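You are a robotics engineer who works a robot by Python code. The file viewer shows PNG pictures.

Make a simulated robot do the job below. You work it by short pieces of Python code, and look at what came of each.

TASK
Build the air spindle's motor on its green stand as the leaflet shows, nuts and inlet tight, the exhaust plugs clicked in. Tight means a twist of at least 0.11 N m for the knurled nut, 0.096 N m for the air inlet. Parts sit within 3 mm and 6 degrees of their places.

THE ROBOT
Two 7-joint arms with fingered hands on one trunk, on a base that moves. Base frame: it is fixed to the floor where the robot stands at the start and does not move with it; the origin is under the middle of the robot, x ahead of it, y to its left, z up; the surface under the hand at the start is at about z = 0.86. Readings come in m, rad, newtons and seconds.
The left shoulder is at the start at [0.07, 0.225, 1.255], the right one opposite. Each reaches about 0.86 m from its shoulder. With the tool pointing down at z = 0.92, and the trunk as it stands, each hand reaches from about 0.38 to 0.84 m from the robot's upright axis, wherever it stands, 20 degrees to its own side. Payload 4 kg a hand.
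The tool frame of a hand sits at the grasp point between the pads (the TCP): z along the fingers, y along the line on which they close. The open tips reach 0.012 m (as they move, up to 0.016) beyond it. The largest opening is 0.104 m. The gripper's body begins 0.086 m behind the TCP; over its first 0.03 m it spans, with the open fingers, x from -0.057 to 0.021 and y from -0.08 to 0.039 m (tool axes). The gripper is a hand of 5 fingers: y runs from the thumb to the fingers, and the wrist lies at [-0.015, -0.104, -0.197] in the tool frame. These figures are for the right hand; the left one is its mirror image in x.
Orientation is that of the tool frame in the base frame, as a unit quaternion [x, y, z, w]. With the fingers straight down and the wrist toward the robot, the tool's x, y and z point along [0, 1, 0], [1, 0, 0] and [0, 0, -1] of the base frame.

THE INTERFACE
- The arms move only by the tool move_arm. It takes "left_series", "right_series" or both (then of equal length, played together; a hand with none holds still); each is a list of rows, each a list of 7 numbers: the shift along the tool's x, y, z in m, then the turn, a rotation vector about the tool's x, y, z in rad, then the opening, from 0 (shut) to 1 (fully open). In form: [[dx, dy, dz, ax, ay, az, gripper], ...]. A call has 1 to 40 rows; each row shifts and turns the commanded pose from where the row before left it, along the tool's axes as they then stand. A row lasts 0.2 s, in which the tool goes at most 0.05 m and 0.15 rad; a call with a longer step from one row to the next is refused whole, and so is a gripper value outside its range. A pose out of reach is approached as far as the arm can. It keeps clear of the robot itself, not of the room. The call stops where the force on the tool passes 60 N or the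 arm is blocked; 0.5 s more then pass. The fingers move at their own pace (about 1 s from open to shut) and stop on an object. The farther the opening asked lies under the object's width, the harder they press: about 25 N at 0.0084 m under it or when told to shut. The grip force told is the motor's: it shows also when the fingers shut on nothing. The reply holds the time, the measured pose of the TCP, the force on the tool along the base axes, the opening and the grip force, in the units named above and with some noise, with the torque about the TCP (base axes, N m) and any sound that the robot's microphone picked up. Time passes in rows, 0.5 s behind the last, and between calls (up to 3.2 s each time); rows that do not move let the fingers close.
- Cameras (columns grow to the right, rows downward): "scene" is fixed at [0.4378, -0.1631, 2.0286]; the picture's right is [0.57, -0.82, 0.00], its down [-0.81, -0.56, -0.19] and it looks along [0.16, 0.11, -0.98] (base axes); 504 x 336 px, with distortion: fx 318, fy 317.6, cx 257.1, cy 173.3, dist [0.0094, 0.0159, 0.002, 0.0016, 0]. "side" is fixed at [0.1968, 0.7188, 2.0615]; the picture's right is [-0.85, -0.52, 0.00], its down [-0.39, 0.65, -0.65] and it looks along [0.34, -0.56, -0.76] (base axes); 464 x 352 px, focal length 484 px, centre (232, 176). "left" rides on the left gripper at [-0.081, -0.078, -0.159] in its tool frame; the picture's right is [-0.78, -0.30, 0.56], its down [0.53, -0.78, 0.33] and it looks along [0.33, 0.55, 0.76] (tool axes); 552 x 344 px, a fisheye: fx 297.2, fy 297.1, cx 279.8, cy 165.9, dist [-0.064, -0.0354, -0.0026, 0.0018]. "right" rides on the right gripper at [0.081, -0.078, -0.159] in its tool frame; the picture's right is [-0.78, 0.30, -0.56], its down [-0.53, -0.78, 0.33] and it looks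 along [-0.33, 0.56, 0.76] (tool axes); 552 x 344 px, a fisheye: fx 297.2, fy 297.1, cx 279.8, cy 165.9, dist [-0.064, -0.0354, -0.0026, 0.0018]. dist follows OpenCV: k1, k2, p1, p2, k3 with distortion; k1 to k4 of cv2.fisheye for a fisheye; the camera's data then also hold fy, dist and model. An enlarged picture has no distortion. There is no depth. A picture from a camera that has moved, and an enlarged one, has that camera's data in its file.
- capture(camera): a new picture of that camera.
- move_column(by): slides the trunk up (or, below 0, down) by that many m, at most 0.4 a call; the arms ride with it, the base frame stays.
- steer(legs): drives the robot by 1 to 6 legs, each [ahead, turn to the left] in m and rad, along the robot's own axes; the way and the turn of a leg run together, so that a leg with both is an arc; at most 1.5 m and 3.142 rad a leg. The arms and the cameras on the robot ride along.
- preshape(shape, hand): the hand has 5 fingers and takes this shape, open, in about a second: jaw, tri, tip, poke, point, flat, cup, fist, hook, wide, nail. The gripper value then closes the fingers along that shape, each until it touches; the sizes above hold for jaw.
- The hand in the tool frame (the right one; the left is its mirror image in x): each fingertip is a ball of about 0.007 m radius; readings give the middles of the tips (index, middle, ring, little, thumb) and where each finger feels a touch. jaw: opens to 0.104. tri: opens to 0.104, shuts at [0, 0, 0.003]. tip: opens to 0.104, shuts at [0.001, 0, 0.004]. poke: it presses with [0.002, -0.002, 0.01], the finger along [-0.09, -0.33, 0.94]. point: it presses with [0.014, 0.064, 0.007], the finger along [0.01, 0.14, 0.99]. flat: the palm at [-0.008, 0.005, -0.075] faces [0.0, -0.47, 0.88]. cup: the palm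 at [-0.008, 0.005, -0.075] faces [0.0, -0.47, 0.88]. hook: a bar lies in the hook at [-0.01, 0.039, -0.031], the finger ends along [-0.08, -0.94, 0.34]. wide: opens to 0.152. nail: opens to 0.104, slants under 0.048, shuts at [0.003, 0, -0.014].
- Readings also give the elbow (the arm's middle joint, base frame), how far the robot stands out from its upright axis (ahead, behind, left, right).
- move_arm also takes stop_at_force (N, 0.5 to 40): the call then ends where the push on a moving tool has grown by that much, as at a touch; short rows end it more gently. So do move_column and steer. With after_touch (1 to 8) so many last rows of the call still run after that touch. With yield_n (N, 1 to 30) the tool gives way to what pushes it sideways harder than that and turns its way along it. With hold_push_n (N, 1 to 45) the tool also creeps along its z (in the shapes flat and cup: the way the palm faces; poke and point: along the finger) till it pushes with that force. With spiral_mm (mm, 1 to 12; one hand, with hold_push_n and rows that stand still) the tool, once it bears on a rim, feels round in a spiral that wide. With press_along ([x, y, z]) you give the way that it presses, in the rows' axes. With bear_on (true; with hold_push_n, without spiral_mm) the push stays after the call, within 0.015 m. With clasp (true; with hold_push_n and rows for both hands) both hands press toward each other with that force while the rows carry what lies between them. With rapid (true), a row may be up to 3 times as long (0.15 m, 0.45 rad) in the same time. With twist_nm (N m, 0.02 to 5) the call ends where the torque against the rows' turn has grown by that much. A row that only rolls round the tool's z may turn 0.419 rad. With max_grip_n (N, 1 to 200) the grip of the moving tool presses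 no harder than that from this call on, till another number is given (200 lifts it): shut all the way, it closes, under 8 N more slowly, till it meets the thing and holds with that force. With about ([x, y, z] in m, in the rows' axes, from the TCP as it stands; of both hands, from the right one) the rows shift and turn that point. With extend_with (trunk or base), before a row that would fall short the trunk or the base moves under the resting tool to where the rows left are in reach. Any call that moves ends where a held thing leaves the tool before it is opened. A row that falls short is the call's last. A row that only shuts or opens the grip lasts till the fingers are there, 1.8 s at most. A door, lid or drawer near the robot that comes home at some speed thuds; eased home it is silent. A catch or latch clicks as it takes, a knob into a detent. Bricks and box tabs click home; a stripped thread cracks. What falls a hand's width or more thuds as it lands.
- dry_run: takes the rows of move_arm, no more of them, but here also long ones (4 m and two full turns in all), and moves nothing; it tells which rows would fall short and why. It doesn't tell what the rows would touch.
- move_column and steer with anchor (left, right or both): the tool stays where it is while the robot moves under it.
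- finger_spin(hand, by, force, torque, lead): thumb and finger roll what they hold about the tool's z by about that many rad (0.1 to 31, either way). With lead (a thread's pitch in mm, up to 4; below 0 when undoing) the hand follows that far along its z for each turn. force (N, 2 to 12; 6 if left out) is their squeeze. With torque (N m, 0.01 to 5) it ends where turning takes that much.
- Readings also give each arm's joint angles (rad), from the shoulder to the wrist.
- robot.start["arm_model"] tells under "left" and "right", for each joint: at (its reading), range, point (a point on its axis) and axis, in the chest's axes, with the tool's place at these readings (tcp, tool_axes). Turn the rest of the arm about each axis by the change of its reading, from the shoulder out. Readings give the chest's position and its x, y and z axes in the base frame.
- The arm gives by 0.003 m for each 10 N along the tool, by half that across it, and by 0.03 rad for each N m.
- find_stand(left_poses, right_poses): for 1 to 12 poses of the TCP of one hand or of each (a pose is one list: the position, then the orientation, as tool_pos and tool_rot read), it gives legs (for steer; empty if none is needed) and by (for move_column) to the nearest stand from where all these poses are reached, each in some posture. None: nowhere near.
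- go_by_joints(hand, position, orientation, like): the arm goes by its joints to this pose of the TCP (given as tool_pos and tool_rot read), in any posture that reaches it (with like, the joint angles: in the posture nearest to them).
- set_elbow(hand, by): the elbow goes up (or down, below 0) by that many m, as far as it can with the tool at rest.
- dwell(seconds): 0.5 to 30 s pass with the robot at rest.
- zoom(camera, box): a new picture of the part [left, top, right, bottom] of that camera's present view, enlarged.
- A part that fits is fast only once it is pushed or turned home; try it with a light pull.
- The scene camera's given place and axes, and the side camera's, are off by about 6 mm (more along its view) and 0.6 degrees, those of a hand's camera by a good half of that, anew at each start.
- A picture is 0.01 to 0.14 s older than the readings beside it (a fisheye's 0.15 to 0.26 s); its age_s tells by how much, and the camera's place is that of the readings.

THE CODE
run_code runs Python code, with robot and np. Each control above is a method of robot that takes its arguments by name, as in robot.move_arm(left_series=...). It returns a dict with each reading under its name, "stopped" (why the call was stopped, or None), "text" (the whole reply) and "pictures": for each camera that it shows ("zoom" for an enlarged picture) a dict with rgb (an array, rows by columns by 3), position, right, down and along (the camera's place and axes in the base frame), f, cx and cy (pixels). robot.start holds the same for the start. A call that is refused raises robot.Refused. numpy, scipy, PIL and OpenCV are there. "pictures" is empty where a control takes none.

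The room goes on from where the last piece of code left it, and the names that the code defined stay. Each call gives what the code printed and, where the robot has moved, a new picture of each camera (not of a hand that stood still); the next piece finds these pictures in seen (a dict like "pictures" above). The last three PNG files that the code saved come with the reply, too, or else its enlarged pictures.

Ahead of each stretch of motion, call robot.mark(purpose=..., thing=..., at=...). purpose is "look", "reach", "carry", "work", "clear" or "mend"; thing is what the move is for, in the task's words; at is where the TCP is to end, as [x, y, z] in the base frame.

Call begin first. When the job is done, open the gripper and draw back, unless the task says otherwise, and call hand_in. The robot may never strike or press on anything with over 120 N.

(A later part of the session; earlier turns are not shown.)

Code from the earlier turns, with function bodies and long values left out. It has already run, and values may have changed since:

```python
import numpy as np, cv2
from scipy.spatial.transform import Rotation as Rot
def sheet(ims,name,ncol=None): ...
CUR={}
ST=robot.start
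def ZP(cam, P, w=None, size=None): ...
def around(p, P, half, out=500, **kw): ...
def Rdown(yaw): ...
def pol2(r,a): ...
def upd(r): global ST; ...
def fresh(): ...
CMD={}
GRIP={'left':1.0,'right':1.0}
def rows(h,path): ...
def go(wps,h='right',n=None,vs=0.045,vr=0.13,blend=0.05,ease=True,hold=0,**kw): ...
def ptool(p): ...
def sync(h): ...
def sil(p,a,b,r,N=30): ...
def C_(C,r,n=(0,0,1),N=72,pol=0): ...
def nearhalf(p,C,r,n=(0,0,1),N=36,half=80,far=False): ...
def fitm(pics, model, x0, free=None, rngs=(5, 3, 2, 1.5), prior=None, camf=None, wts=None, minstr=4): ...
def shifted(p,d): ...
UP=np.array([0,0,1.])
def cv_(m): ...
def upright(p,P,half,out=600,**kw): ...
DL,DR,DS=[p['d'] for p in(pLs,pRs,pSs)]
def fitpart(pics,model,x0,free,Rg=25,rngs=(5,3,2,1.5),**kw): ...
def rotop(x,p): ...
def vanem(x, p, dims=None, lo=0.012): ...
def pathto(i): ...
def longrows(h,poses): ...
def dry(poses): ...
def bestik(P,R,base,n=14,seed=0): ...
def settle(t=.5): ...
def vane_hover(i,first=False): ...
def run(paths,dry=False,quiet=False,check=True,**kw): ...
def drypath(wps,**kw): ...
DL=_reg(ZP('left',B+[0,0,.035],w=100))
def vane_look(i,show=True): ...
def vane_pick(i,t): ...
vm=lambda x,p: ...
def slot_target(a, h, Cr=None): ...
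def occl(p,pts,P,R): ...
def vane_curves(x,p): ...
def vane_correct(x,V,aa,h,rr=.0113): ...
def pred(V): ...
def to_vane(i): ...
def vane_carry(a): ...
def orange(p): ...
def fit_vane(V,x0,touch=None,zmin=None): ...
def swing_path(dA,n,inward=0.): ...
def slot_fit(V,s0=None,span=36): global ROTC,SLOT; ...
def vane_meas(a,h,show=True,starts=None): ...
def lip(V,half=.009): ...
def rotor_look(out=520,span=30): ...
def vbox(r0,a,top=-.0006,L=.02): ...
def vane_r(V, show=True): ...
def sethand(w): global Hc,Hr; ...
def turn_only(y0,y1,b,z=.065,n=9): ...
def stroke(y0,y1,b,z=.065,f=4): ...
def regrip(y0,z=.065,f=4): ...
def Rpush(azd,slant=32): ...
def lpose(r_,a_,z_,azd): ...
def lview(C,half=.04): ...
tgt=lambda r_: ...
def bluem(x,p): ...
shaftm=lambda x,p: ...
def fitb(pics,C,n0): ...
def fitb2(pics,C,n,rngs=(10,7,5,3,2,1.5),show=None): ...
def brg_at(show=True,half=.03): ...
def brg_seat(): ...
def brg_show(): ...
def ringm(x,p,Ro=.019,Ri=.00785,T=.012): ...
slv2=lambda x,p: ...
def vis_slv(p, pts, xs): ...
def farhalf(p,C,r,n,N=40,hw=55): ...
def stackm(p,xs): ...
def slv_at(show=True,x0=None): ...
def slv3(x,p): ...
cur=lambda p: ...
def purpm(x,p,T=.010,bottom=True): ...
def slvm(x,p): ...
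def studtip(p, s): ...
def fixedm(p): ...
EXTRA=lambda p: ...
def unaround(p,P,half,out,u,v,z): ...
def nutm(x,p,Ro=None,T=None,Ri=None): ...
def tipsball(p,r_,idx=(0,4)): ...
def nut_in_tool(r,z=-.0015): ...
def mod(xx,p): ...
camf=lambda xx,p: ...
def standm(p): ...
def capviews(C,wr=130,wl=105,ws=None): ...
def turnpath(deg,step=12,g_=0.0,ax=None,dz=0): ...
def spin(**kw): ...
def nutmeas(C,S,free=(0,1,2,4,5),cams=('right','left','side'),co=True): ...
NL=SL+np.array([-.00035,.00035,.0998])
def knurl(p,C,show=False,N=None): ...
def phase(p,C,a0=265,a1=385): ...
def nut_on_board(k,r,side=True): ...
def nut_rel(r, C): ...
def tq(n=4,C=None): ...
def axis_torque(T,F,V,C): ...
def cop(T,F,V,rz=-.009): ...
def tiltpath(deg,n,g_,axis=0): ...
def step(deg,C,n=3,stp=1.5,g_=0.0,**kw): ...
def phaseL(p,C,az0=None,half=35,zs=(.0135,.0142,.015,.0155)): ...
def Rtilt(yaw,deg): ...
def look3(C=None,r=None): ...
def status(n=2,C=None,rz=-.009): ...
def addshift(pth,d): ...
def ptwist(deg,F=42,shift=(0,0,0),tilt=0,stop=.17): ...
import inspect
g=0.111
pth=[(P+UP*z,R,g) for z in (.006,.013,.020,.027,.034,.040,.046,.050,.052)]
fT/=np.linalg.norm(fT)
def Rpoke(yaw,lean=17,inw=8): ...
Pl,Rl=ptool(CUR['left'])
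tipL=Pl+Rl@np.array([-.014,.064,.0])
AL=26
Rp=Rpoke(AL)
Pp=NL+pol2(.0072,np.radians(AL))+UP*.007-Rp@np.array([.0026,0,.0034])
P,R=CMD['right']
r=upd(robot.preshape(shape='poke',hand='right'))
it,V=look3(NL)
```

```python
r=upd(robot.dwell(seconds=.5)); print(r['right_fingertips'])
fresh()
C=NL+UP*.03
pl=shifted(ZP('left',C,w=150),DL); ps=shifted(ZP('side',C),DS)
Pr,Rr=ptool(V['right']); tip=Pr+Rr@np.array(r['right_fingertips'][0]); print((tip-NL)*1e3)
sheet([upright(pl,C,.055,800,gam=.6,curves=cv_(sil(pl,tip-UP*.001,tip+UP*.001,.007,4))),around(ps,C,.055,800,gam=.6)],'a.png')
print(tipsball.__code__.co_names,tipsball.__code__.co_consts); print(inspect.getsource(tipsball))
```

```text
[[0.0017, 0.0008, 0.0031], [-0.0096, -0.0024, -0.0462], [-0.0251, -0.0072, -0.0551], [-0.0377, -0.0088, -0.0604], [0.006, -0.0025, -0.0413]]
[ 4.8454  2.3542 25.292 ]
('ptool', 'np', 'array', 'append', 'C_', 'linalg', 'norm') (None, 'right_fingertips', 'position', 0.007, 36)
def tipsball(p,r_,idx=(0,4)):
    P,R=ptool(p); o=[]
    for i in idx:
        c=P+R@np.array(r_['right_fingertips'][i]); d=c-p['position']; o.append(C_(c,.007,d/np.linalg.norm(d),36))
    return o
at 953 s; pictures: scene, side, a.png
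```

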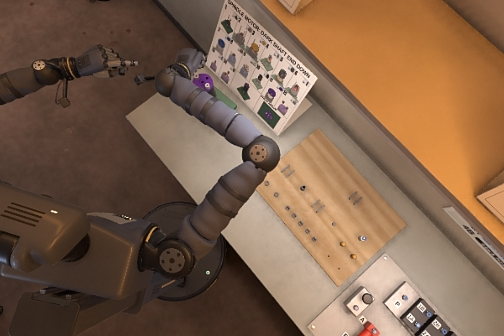

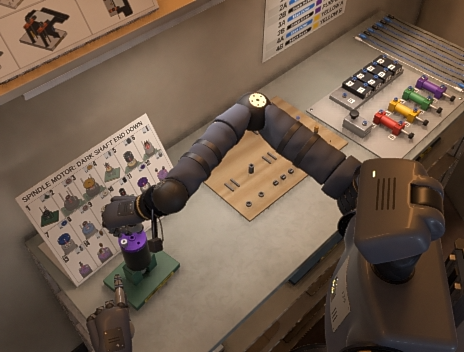

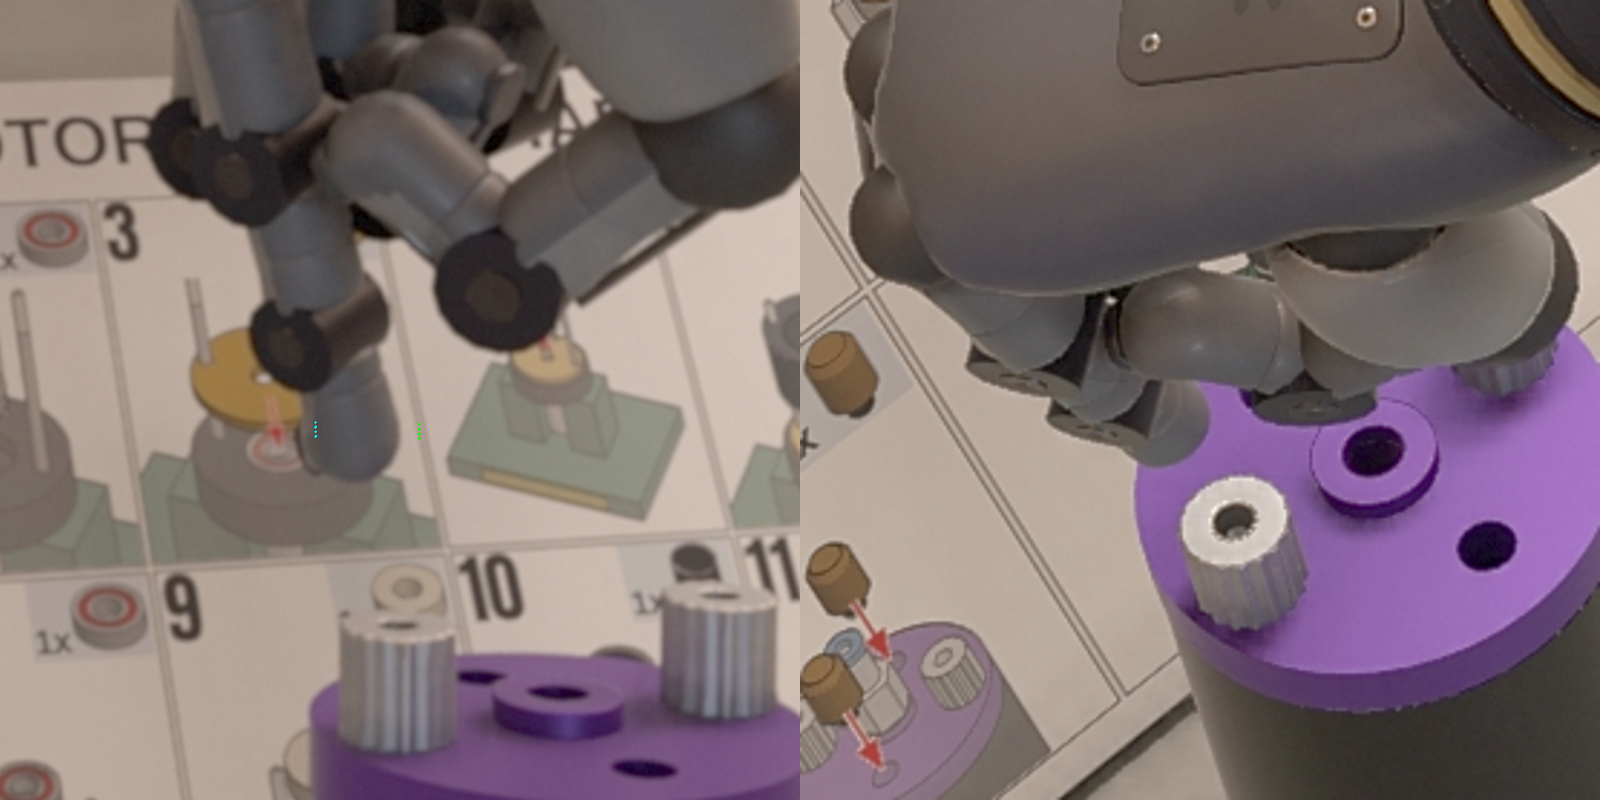

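```python
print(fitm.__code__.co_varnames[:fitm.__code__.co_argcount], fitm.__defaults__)
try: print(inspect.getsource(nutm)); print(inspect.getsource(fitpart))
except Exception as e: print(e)
def ballm(x,p,fd=None,half=70):
    c=x[:3]; v=c-p['position']; v/=np.linalg.norm(v); fd=(CMD['right'][1]@fT) if fd is None else fd
    a=fd-v*(fd@v); a/=np.linalg.norm(a); b=np.cross(v,a); t=np.radians(np.linspace(-half+10,half+10,30))*1
    return [c+x[3]*(np.outer(np.cos(t),a)+np.outer(np.sin(t),b))]
V=capviews(NL+UP*.02)
sheet([upright(V['left'],NL+UP*.02,.02,800,gam=.6,curves=cv_(ballm(np.r_[tip,.0063],V['left']))),around(V['side'],NL+UP*.02,.02,800,gam=.6,curves=cv_(ballm(np.r_[tip,.0063],V['side'])))],'a.png')
```

```text
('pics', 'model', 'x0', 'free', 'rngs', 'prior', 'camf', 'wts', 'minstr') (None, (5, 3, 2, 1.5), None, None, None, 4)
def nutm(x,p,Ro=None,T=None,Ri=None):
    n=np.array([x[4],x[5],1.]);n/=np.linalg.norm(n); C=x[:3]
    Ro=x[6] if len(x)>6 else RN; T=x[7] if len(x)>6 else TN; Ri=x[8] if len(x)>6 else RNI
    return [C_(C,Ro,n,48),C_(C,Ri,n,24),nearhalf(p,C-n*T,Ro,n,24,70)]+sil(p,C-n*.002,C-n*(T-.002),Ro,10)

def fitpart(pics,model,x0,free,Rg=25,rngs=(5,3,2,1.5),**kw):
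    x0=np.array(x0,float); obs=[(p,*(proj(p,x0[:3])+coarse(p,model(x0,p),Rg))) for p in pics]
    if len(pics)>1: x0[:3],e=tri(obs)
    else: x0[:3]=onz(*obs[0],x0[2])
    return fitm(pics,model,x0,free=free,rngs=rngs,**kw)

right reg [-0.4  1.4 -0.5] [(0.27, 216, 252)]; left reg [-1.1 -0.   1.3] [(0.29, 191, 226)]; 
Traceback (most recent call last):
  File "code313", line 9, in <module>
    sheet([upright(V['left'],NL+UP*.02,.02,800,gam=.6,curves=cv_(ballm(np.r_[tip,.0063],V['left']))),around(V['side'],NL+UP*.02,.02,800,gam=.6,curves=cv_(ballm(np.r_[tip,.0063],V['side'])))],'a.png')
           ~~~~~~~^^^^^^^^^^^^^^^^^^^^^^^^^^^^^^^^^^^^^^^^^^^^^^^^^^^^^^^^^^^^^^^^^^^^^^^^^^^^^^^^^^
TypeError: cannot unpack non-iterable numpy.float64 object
at 953 s; pictures: 3605_zoom.png, 3606_zoom.png, 3607_zoom.png
```

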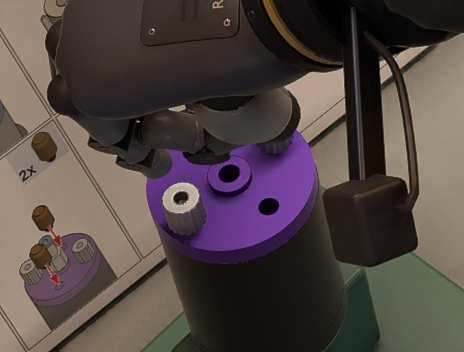

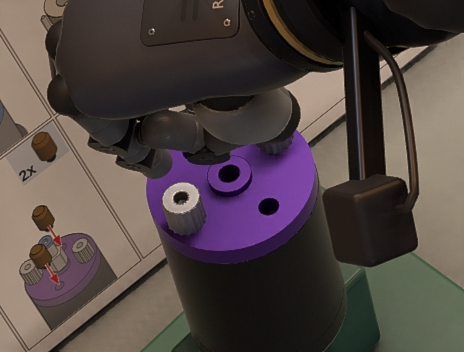

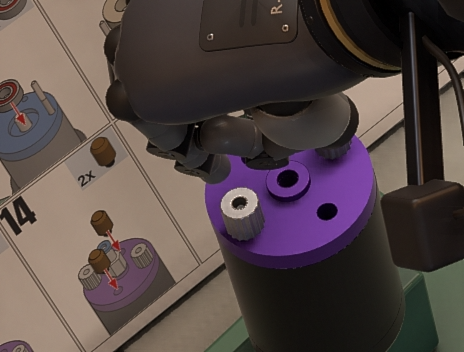

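```python
m=nutm(np.r_[NL,0,0,0],V['left'])
for c in m: print(type(c), [np.shape(e) for e in c] if isinstance(c,(tuple,list)) else np.shape(c), c[1] if isinstance(c,(tuple,list)) and np.size(c[1])<4 else '')
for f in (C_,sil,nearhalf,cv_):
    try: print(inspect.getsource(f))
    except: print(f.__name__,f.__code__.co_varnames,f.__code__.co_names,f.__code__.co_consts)
```

```text
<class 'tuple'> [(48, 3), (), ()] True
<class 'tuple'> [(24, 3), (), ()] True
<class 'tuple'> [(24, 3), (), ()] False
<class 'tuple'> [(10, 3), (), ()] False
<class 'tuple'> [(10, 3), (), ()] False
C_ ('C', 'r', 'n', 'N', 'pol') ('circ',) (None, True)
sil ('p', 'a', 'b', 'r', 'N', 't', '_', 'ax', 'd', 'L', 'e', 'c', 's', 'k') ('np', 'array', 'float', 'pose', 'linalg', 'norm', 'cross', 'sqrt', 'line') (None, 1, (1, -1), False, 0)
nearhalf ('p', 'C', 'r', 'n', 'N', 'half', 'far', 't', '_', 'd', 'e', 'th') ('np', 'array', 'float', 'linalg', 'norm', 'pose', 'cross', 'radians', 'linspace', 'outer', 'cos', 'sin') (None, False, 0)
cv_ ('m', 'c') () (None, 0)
at 953 s; pictures: none, as the robot has not moved
```

```python
def ballm(x,p,fd=None,half=70):
    c=x[:3]; v=c-p['position']; v/=np.linalg.norm(v); fd=(CMD['right'][1]@fT) if fd is None else fd
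    a=fd-v*(fd@v); a/=np.linalg.norm(a); b=np.cross(v,a); t=np.radians(np.linspace(-half,half,30))
    return [(c+x[3]*(np.outer(np.cos(t),a)+np.outer(np.sin(t),b)),False,0)]
def ballfit(x0,V,C,free=(0,1,2),rngs=(8,5,3,2,1.5)):
    x,q=fitm([V['left'],V['side']],ballm,np.array(x0),free=free,rngs=rngs)
    d=(x[:3]-C)*1e3; print(q,'ball rel',np.round(d,2),'r %.2f az %.1f'%(np.hypot(*d[:2]),np.degrees(np.arctan2(d[1],d[0]))),'R %.2f'%(x[3]*1e3))
    Cv=(x[:3]+C)/2-UP*.003
    sheet([upright(V['left'],Cv,.022,800,gam=.6,curves=cv_(ballm(x,V['left'])+nutm(np.r_[C,0,0,0],V['left'])[:2])),around(V['side'],Cv,.022,800,gam=.6,curves=cv_(ballm(x,V['side'])+nutm(np.r_[C,0,0,0],V['side'])[:2]))],'a.png'); return x
xb=ballfit(np.r_[tip+[.001,.001,0],.0063],V,NL,free=(0,1,2,3))
```

```text
[(0.23, 26, 27), (0.32, 17, 23)] ball rel [ 5.5   3.56 25.76] r 6.55 az 32.9 R 6.44
at 953 s; pictures: a.png
```

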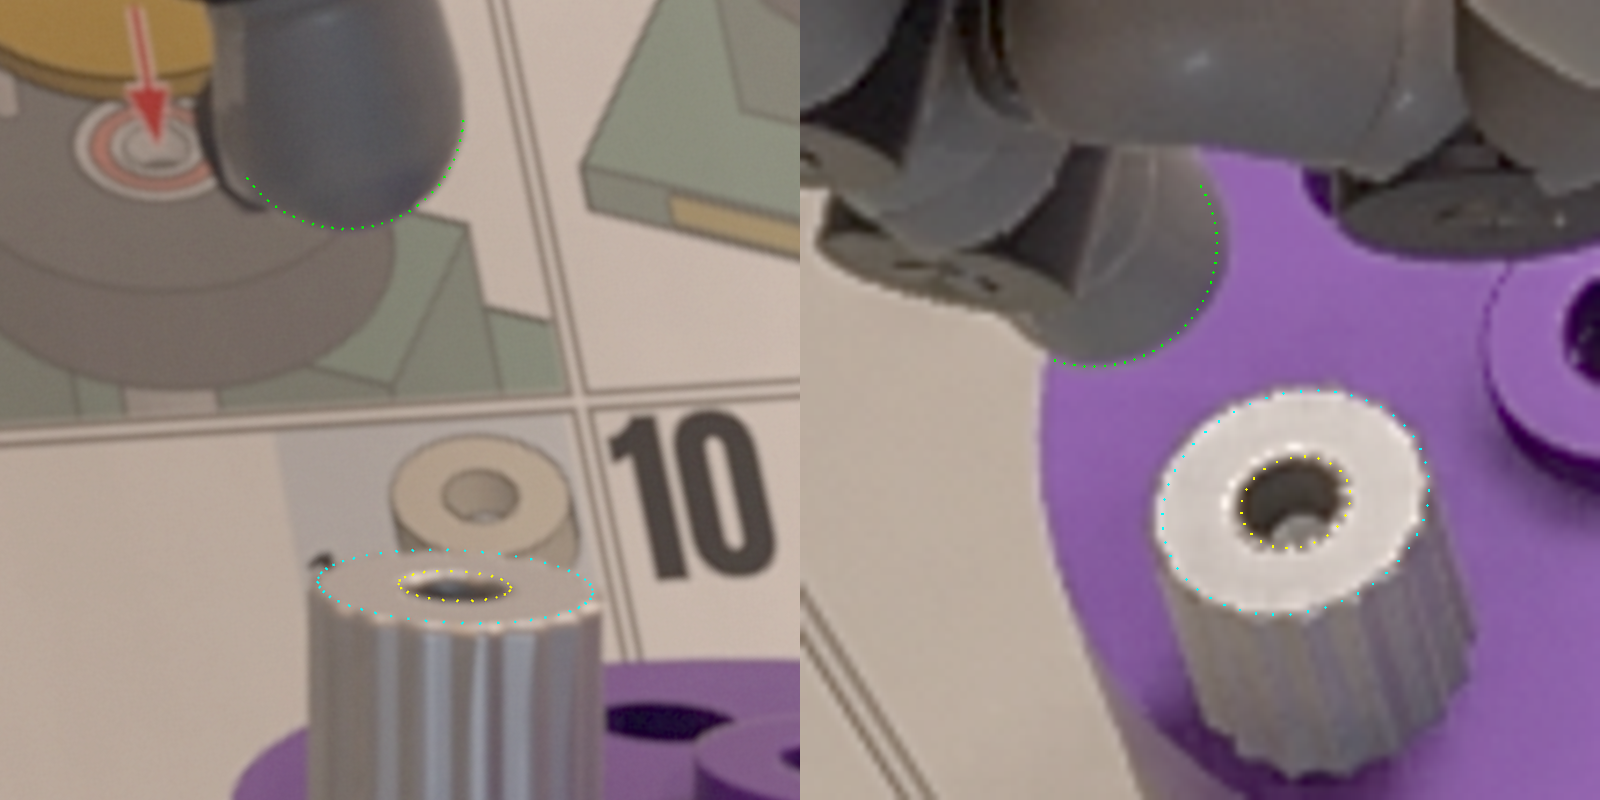

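```python
P,R=CMD['right']; want=NL+pol2(.0072,np.radians(28))+UP*.0087
r=go([(P+want-xb[:3],R,1.0)],vs=.005,hold=3)
V=capviews(NL+UP*.005); xb=ballfit(np.r_[want,.00644],V,NL); print(r['right_fingertips'][0])
```

```text
right P [0.7566 0.3093 1.0768] yaw 31.9 err [-2.5 -0.1 -1.7] [0.   0.31 0.03] F [-0.4, -0.1, -0.4] T [0.02, 0.02, 0.0] gap 0.0 ff 0.2 cz 1.1912 right_mean force: [0.27, -0.15, -0.03] right joints allow a turn about the tool's z of: [2.443, -2.443]
right reg [-1.2  1.  -0.4] [(0.26, 165, 214)]; left reg [-1.5  1.2  2.1] [(0.36, 189, 231)]; 
[(0.34, 23, 26), (0.4, 25, 29)] ball rel [4.15 1.81 7.94] r 4.53 az 23.6 R 6.44
[0.0033, 0.001, 0.0027]
at 955 s; pictures: scene, right, side, a.png
```

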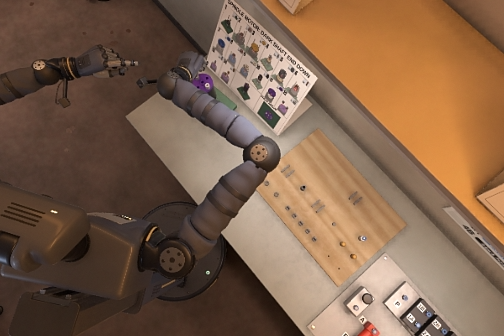

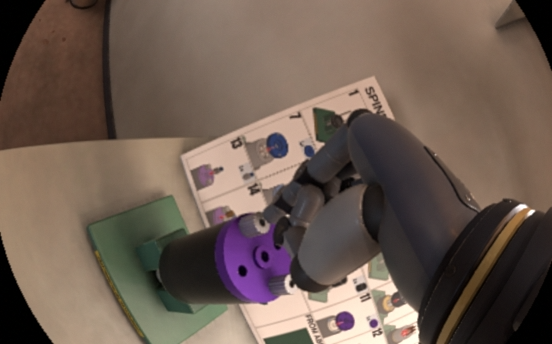

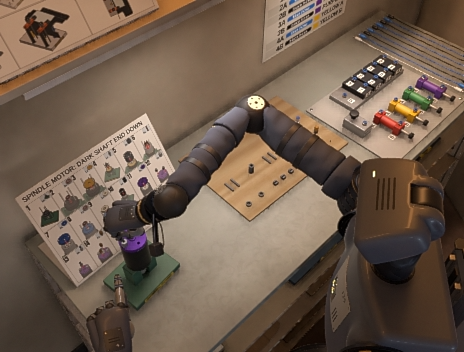

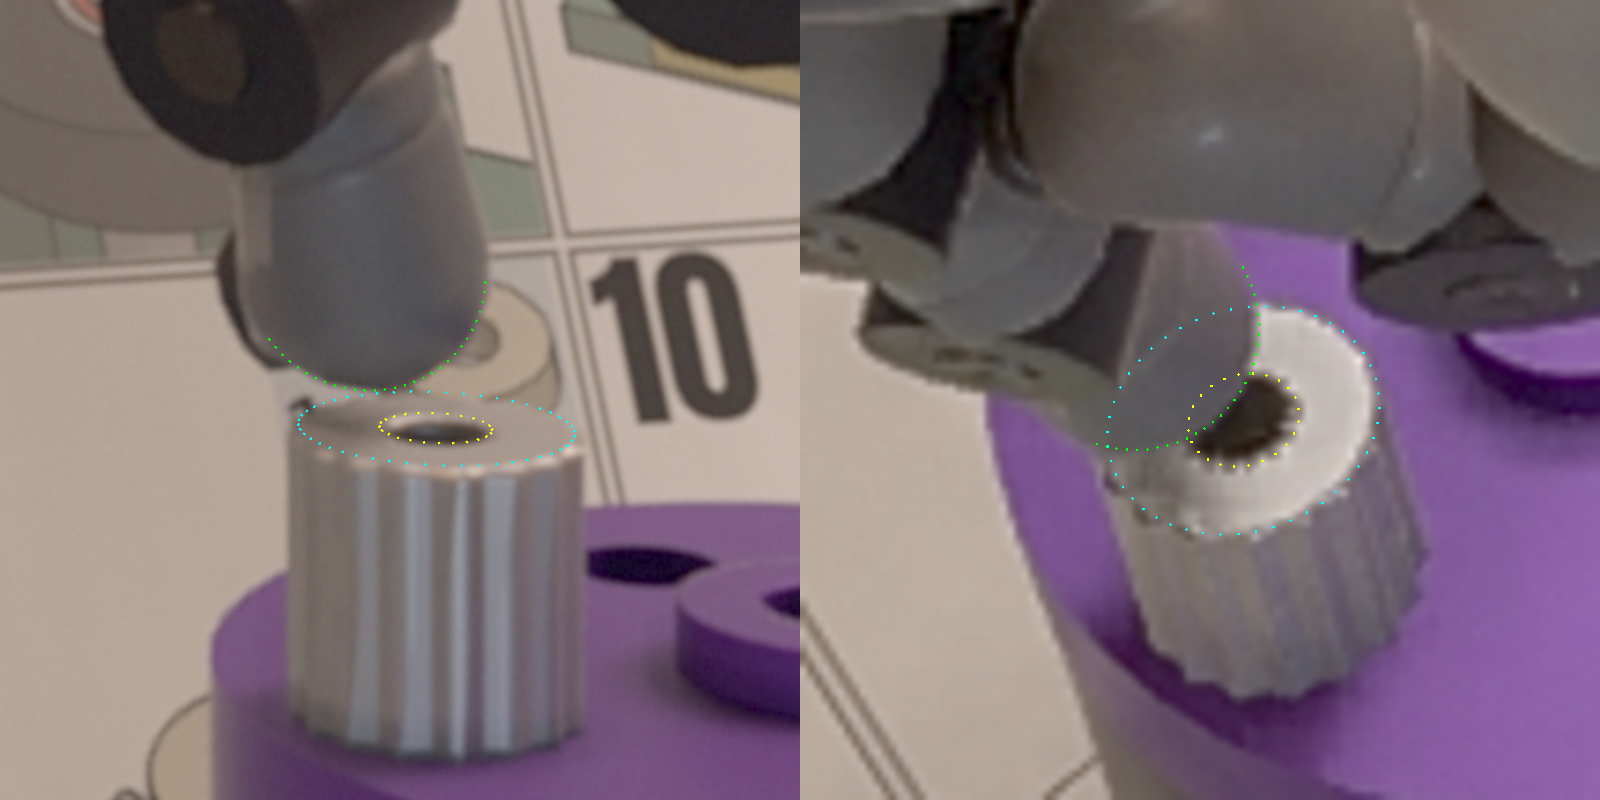

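```python
robot.mark(purpose='work',thing='left knurled nut',at=[float(v) for v in Pp])
P,R=CMD['right']; want=NL+pol2(.0072,np.radians(28)); d=want-xb[:3]; d[2]=0
pth=[(P+d*.5,R,1.),(P+d,R,1.),(P+d,R,1.)]+[(P+d-UP*.0007*(i+1),R,1.) for i in range(6)]
r=run({'right':pth},stop_at_force=3,check=False)
V=capviews(NL+UP*.005); xb=ballfit(np.r_[want+UP*.0065,.00644],V,NL); print(r['right_fingertips'][0])
```

```text
right P [0.7602 0.3104 1.0743] yaw 31.9 err [-1.1 -0.6  0. ] [ 0.1   0.24 -0.01] F [0.7, 0.4, 1.8] T [-0.03, 0.0, 0.0] gap 0.0 ff 0.1 cz 1.1913 right_touch: [[0.0033, -0.0028, 0.0075], -, -, -, -] right joints allow a turn about the tool's z of: [2.443, -2.443]
right reg [-1.5  1.  -0.2] [(0.28, 163, 204)]; left reg [-1.6  1.4  2.2] [(0.37, 187, 232)]; 
[(0.26, 15, 18), (0.1, 21, 24)] ball rel [5.82 3.04 4.53] r 6.57 az 27.6 R 6.44
[0.0022, -0.0008, 0.0037]
at 957 s; pictures: scene, right, side, a.png
```

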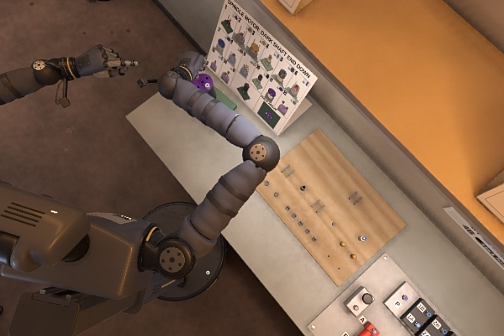

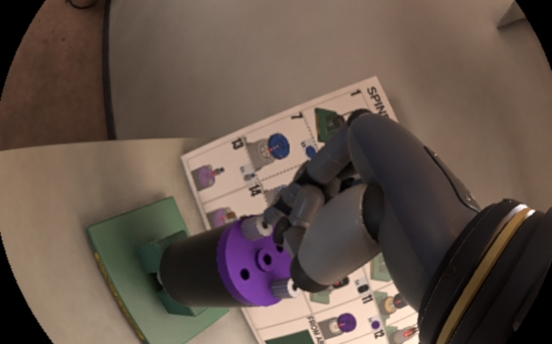

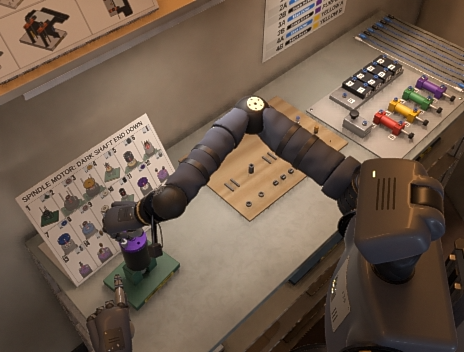

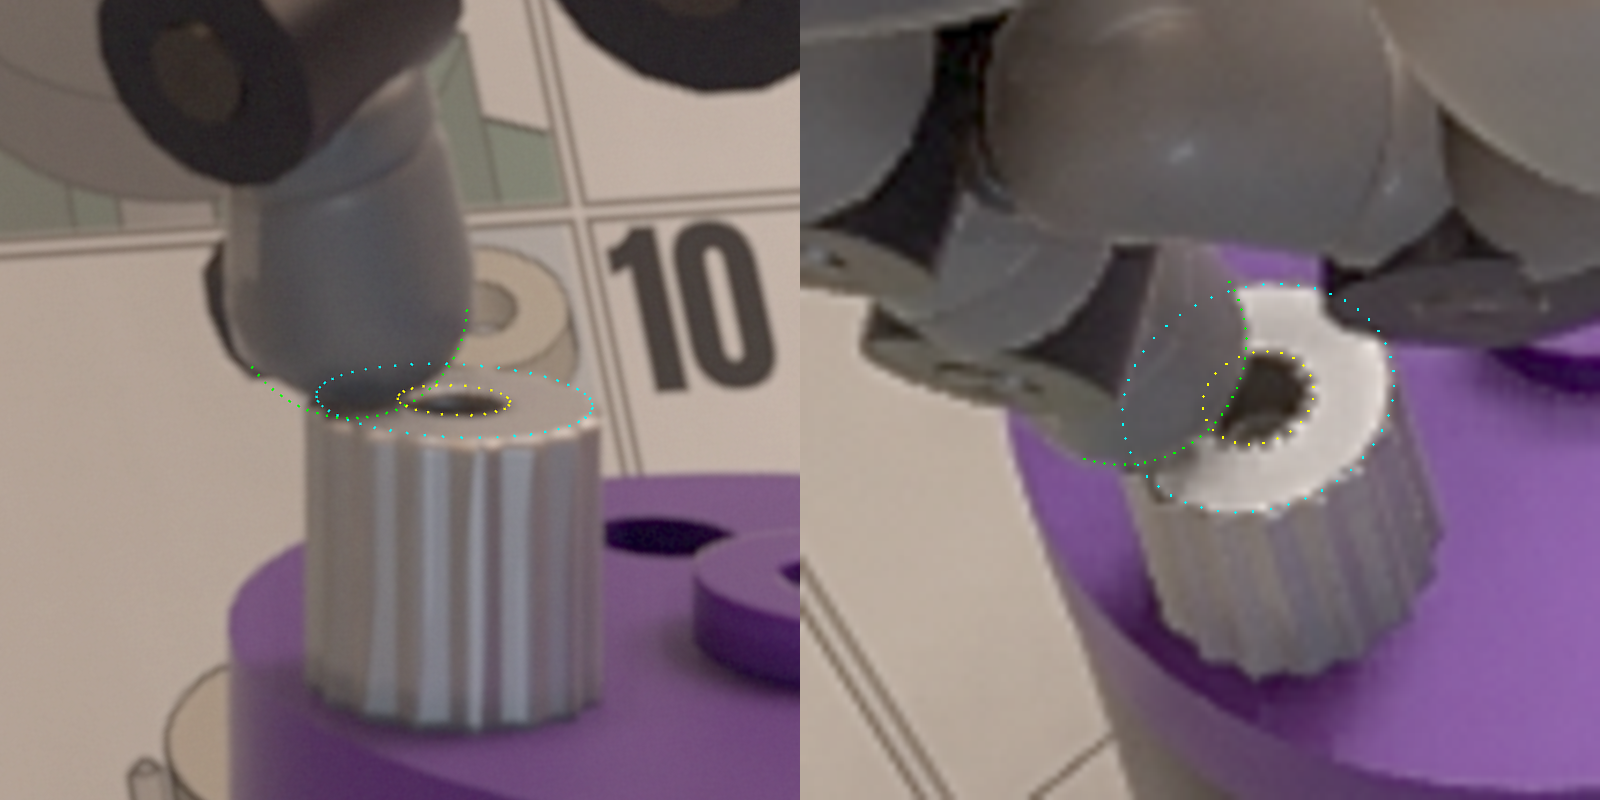

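```python
def pstat(n=2,C=NL):
    global xb,V
    T1,F1=tq(n); V=capviews(C+UP*.005); x0=xb.copy(); x0[2]=C[2]+.0059
    xb=ballfit(x0,V,C,free=(0,1),rngs=(6,4,3,2,1.5)); d=xb[:3]-C; d[2]=0; nr=d/np.linalg.norm(d); t=np.cross(nr,UP)
    Fn=-F1; print('on nut: down %.1f tang %.1f radial out %.1f  ratio %.2f  torque %.3f'%(-Fn[2],Fn@t,Fn@nr,np.hypot(*Fn[:2])/-Fn[2],Fn@t*min(np.linalg.norm(d),.0078)),'phase',phaseL(V['left'],C),'sensor T %.3f'%axis_torque(T1,F1,V,C))
    return nr,t,Fn
P,R=CMD['right']
r=run({'right':[(P,R,1.)]*8},hold_push_n=25,bear_on=True,check=False)
nr,t,Fn=pstat()
```

```text
right P [0.7574 0.3068 1.0725] yaw 32.1 err [0. 0. 0.] [0. 0. 0.] F [2.0, 3.6, 26.3] T [0.06, -0.01, -0.05] gap 0.0 ff 0.0 cz 1.1932 right_mean force: [0.68, 2.41, 19.57] right_still pressing with: 25 right_touch: [[0.0027, -0.0013, 0.0057], -, -, -, -] right joints allow a turn about the tool's z of: [2.618, -2.618]
Tz [-0.01 -0.01] mean [ 0.07 -0.03 -0.01] F [ 0.1  2.8 25.6] tips [0.0022, 0.0026, 0.0028] [0.0062, -0.0034, -0.0412] ff 0.0 [[0.0033, 0.0013, 0.0068], None, None, None, None]
right reg [-1.2 -1.   0.4] [(0.26, 162, 205)]; left reg [-2.1 -0.4  0.5] [(0.35, 205, 244)]; 
[(0.49, 1, 1), (0.07, 23, 25)] ball rel [4.81 2.29 5.9 ] r 5.32 az 25.4 R 6.44
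on nut: down 25.6 tang 2.5 radial out -1.2  ratio 0.11  torque 0.013 phase (1.4, 300) sensor T 0.005
at 960 s; pictures: scene, right, left, side, a.png
```

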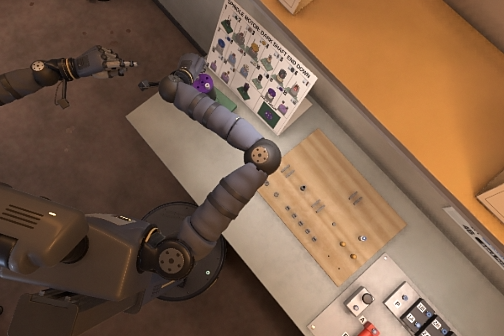

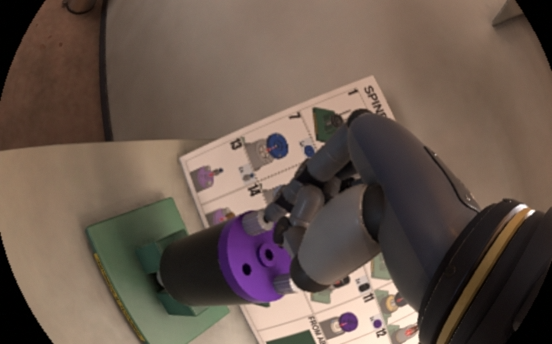

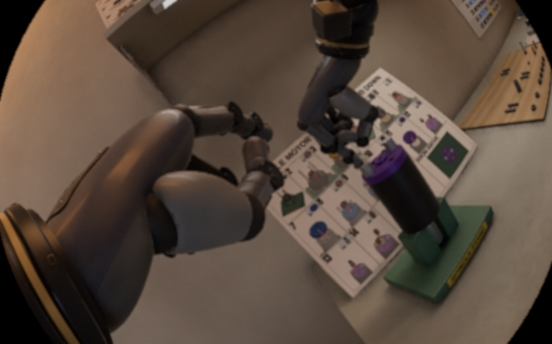

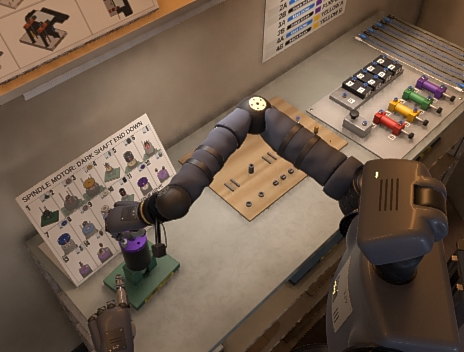

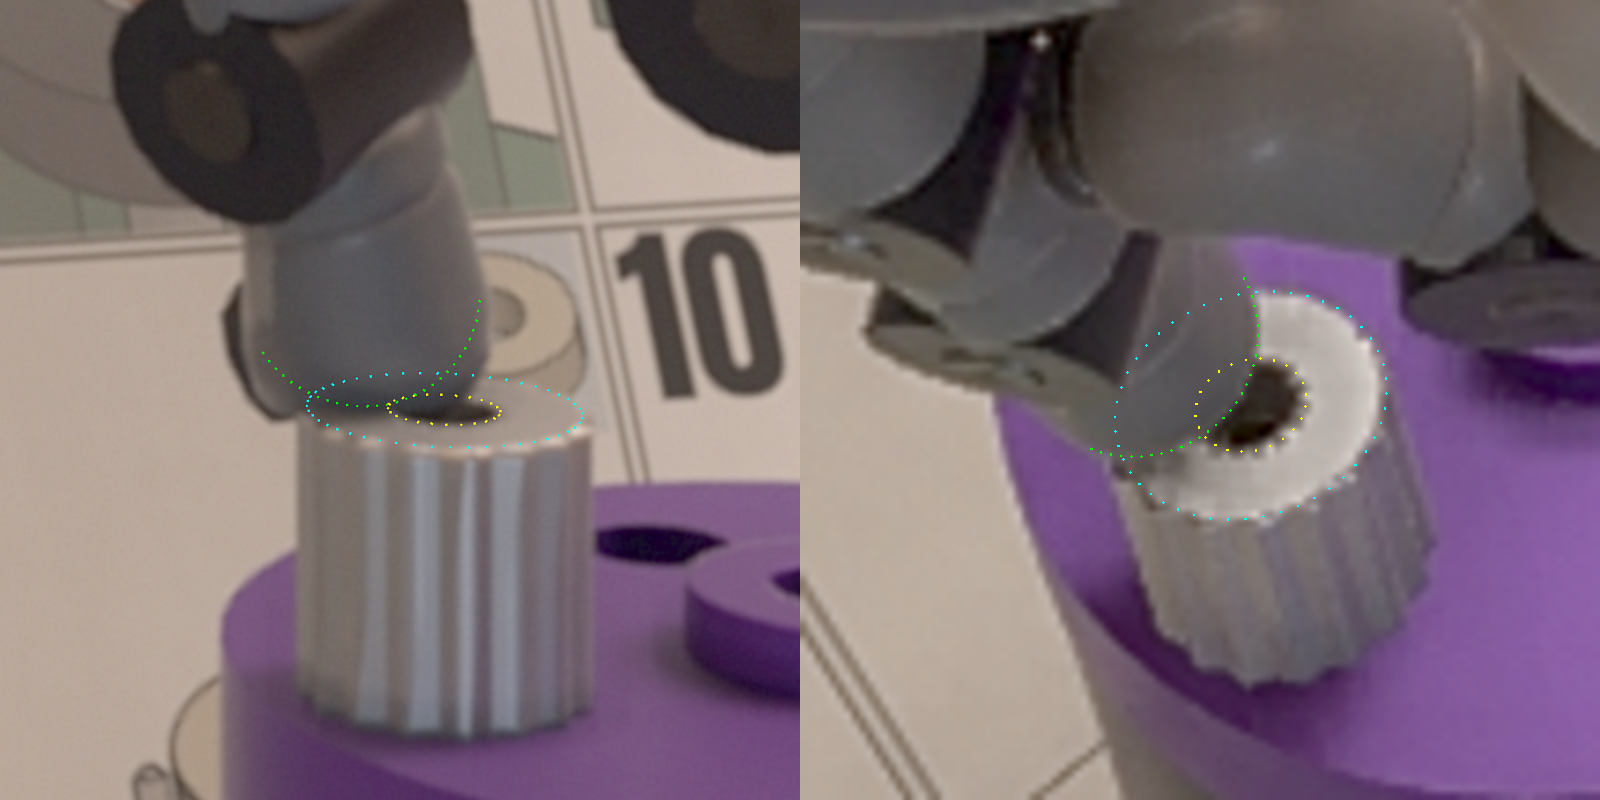

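```python
P,R=CMD['right']; d=pol2(.0028,np.radians(45))
pth=[(P,R,1.)]*7+addshift([(P,R,1.)]*3,d); pth+=[pth[-1]]*2
r=run({'right':pth},hold_push_n=1.5,bear_on=True,check=False)
def ballside(V,C,x0,z):
    x0=np.array(x0); x0[2]=C[2]+z
    def m(x,p):
        if p['cam']=='side': return ballm(x,p)
        return sil(p,x[:3]+UP*.0005,x[:3]+UP*.004,.0066,8)
    x,q=fitm([V['left'],V['side']],m,x0,free=(0,1),rngs=(8,5,3,2,1.5))
    d=(x[:3]-C)*1e3; print(q,'ball rel',np.round(d,2),'r %.2f az %.1f'%(np.hypot(*d[:2]),np.degrees(np.arctan2(d[1],d[0]))))
    Cv=C+UP*.001
    sheet([upright(V['left'],Cv,.022,800,gam=.6,curves=cv_(m(x,V['left'])+ballm(x,V['left'])+nutm(np.r_[C,0,0,0],V['left'])[:2])),around(V['side'],Cv,.022,800,gam=.6,curves=cv_(ballm(x,V['side'])+nutm(np.r_[C,0,0,0],V['side'])[:2]))],'a.png'); return x
V=capviews(NL+UP*.005); xb=ballside(V,NL,np.r_[NL+pol2(.0075,np.radians(28)),.00644],.0058); print(r['right_fingertips'][0])
```

```text
right P [0.7601 0.3104 1.0718] yaw 32.0 err [0. 0. 0.] [0. 0. 0.] F [-0.1, 0.7, 2.2] T [0.04, 0.02, 0.01] gap 0.0 ff 0.2 cz 1.1921 right_mean force: [0.41, -0.55, 1.78] right_still pressing with: 1.5 right_touch: [[0.004, -0.0033, 0.006], -, -, -, -] right joints allow a turn about the tool's z of: [2.443, -2.443]
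right reg [-1.8  0.4 -0.2] [(0.25, 172, 218)]; left reg [-2.1 -0.3  0.8] [(0.26, 201, 232)]; 
[(0.39, 9, 13), (0.18, 21, 24)] ball rel [5.34 3.75 5.8 ] r 6.52 az 35.1
[0.0027, -0.0029, 0.0024]
at 963 s; pictures: scene, right, left, side, a.png
```

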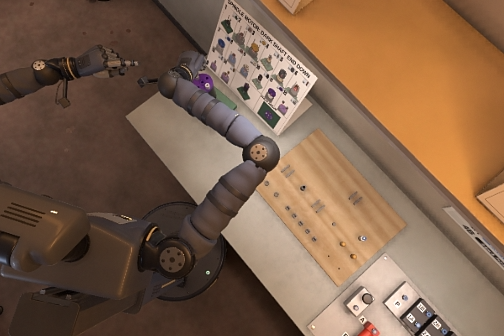

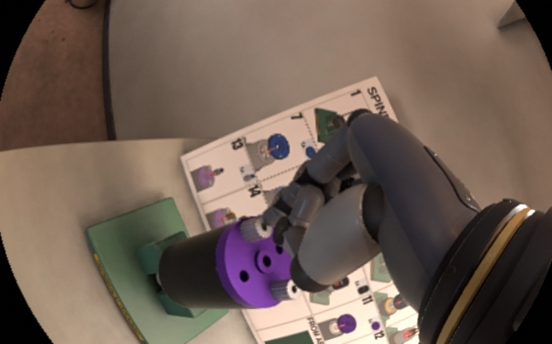

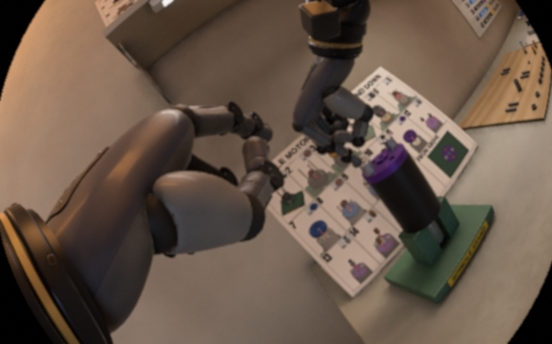

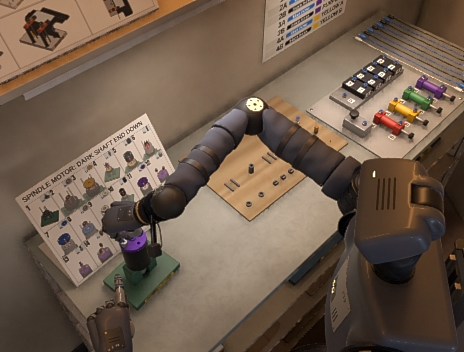

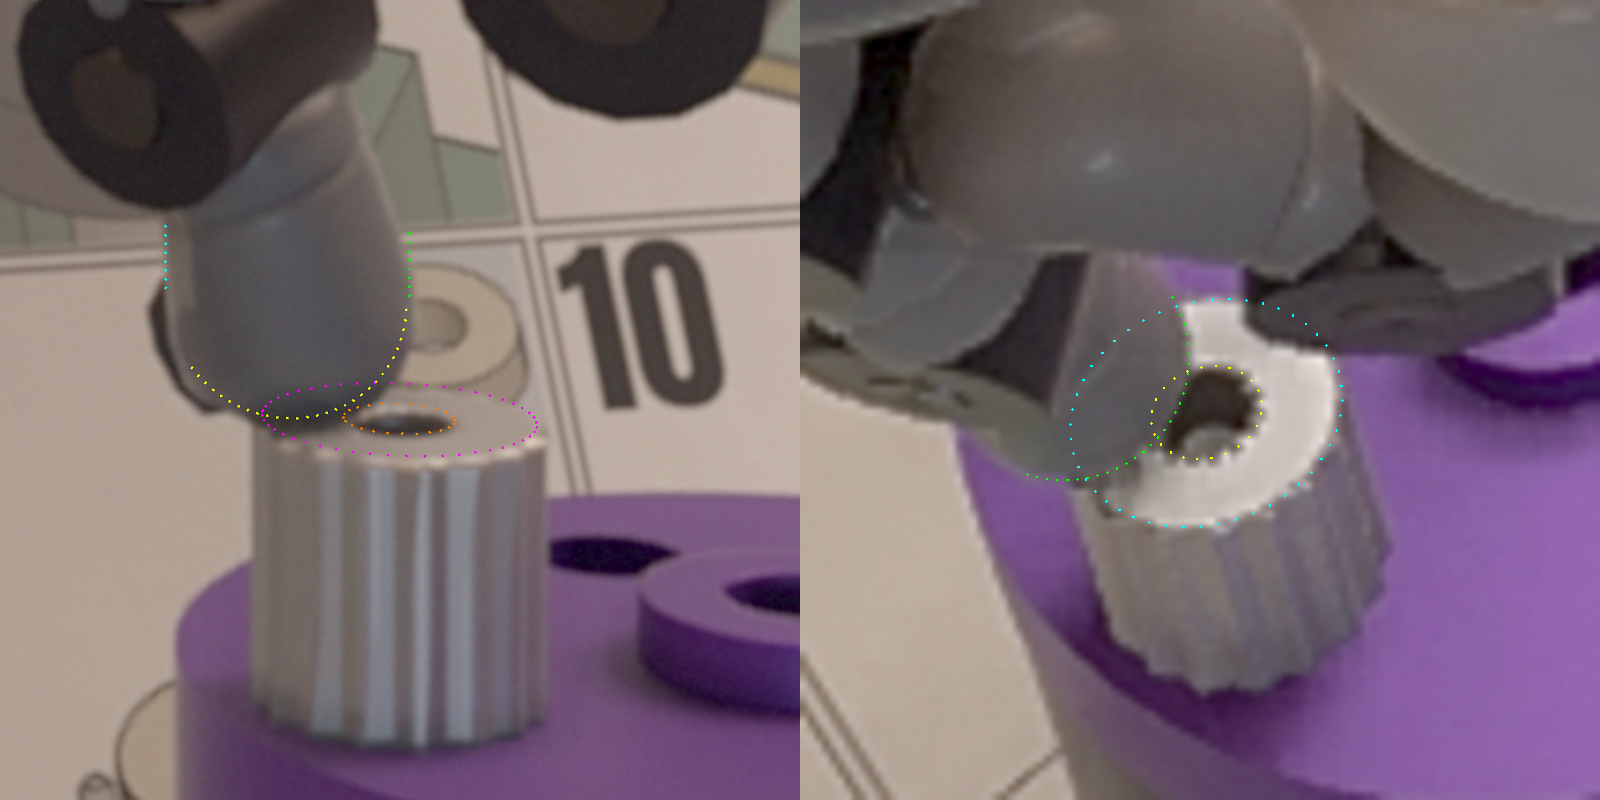

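```python
P,R=CMD['right']; d=pol2(.0017,np.radians(25))
pth=addshift([(P,R,1.)]*2,d); pth+=[pth[-1]]
r=run({'right':pth},hold_push_n=1.5,bear_on=True,check=False,quiet=True)
P,R=CMD['right']
pth=[(P,R,1.)]*2+addshift([(P,R,1.)]*5,pol2(.001,np.radians(30))+pol2(.002,np.radians(-60))); pth+=[pth[-1]]*2
r=run({'right':pth},hold_push_n=25,bear_on=True,check=False)
def pstat(n=2,C=NL,z=.004):
    global xb,V
    T1,F1=tq(n); V=capviews(C+UP*.005); xb=ballside(V,C,xb,z); d=xb[:3]-C; d[2]=0; nr=d/np.linalg.norm(d); t=np.cross(nr,UP)
    Fn=-F1; print('on nut: down %.1f tang %.1f radial out %.1f  ratio %.2f  torque %.3f'%(-Fn[2],Fn@t,Fn@nr,np.hypot(*Fn[:2])/-Fn[2],Fn@t*min(np.linalg.norm(d),.0078)),'phase',phaseL(V['left'],C),'sensor T %.3f'%axis_torque(T1,F1,V,C))
    return nr,t,Fn
nr,t,Fn=pstat()
```

```text
right P [0.7639 0.3008 1.059 ] yaw 31.9 err [0. 0. 0.] [0. 0. 0.] F [2.6, -0.4, 22.9] T [0.11, 0.11, 0.1] gap 0.0 ff 0.1 cz 1.1919 right_mean force: [1.55, -0.21, 24.33] right_still pressing with: 25 right joints allow a turn about the tool's z of: [2.618, -2.618]
Tz [0.02 0.08] mean [0.23  0.085 0.05 ] F [ 3.4 -4.  26.1] tips [0.003, -0.0012, 0.0033] [0.0062, -0.0041, -0.0411] ff 0.1 None
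right reg [-2.5  1.4  0.8] [(0.29, 158, 183)]; left reg [-2.6 -0.5  2.2] [(0.35, 194, 237)]; 
[(0.18, 5, 6), (0.69, 11, 19)] ball rel [2.35 1.64 4.  ] r 2.86 az 34.8
on nut: down 26.1 tang -5.3 radial out -0.5  ratio 0.20  torque -0.015 phase (20.2, 331) sensor T 0.044
at 967 s; pictures: scene, right, left, side, a.png
```

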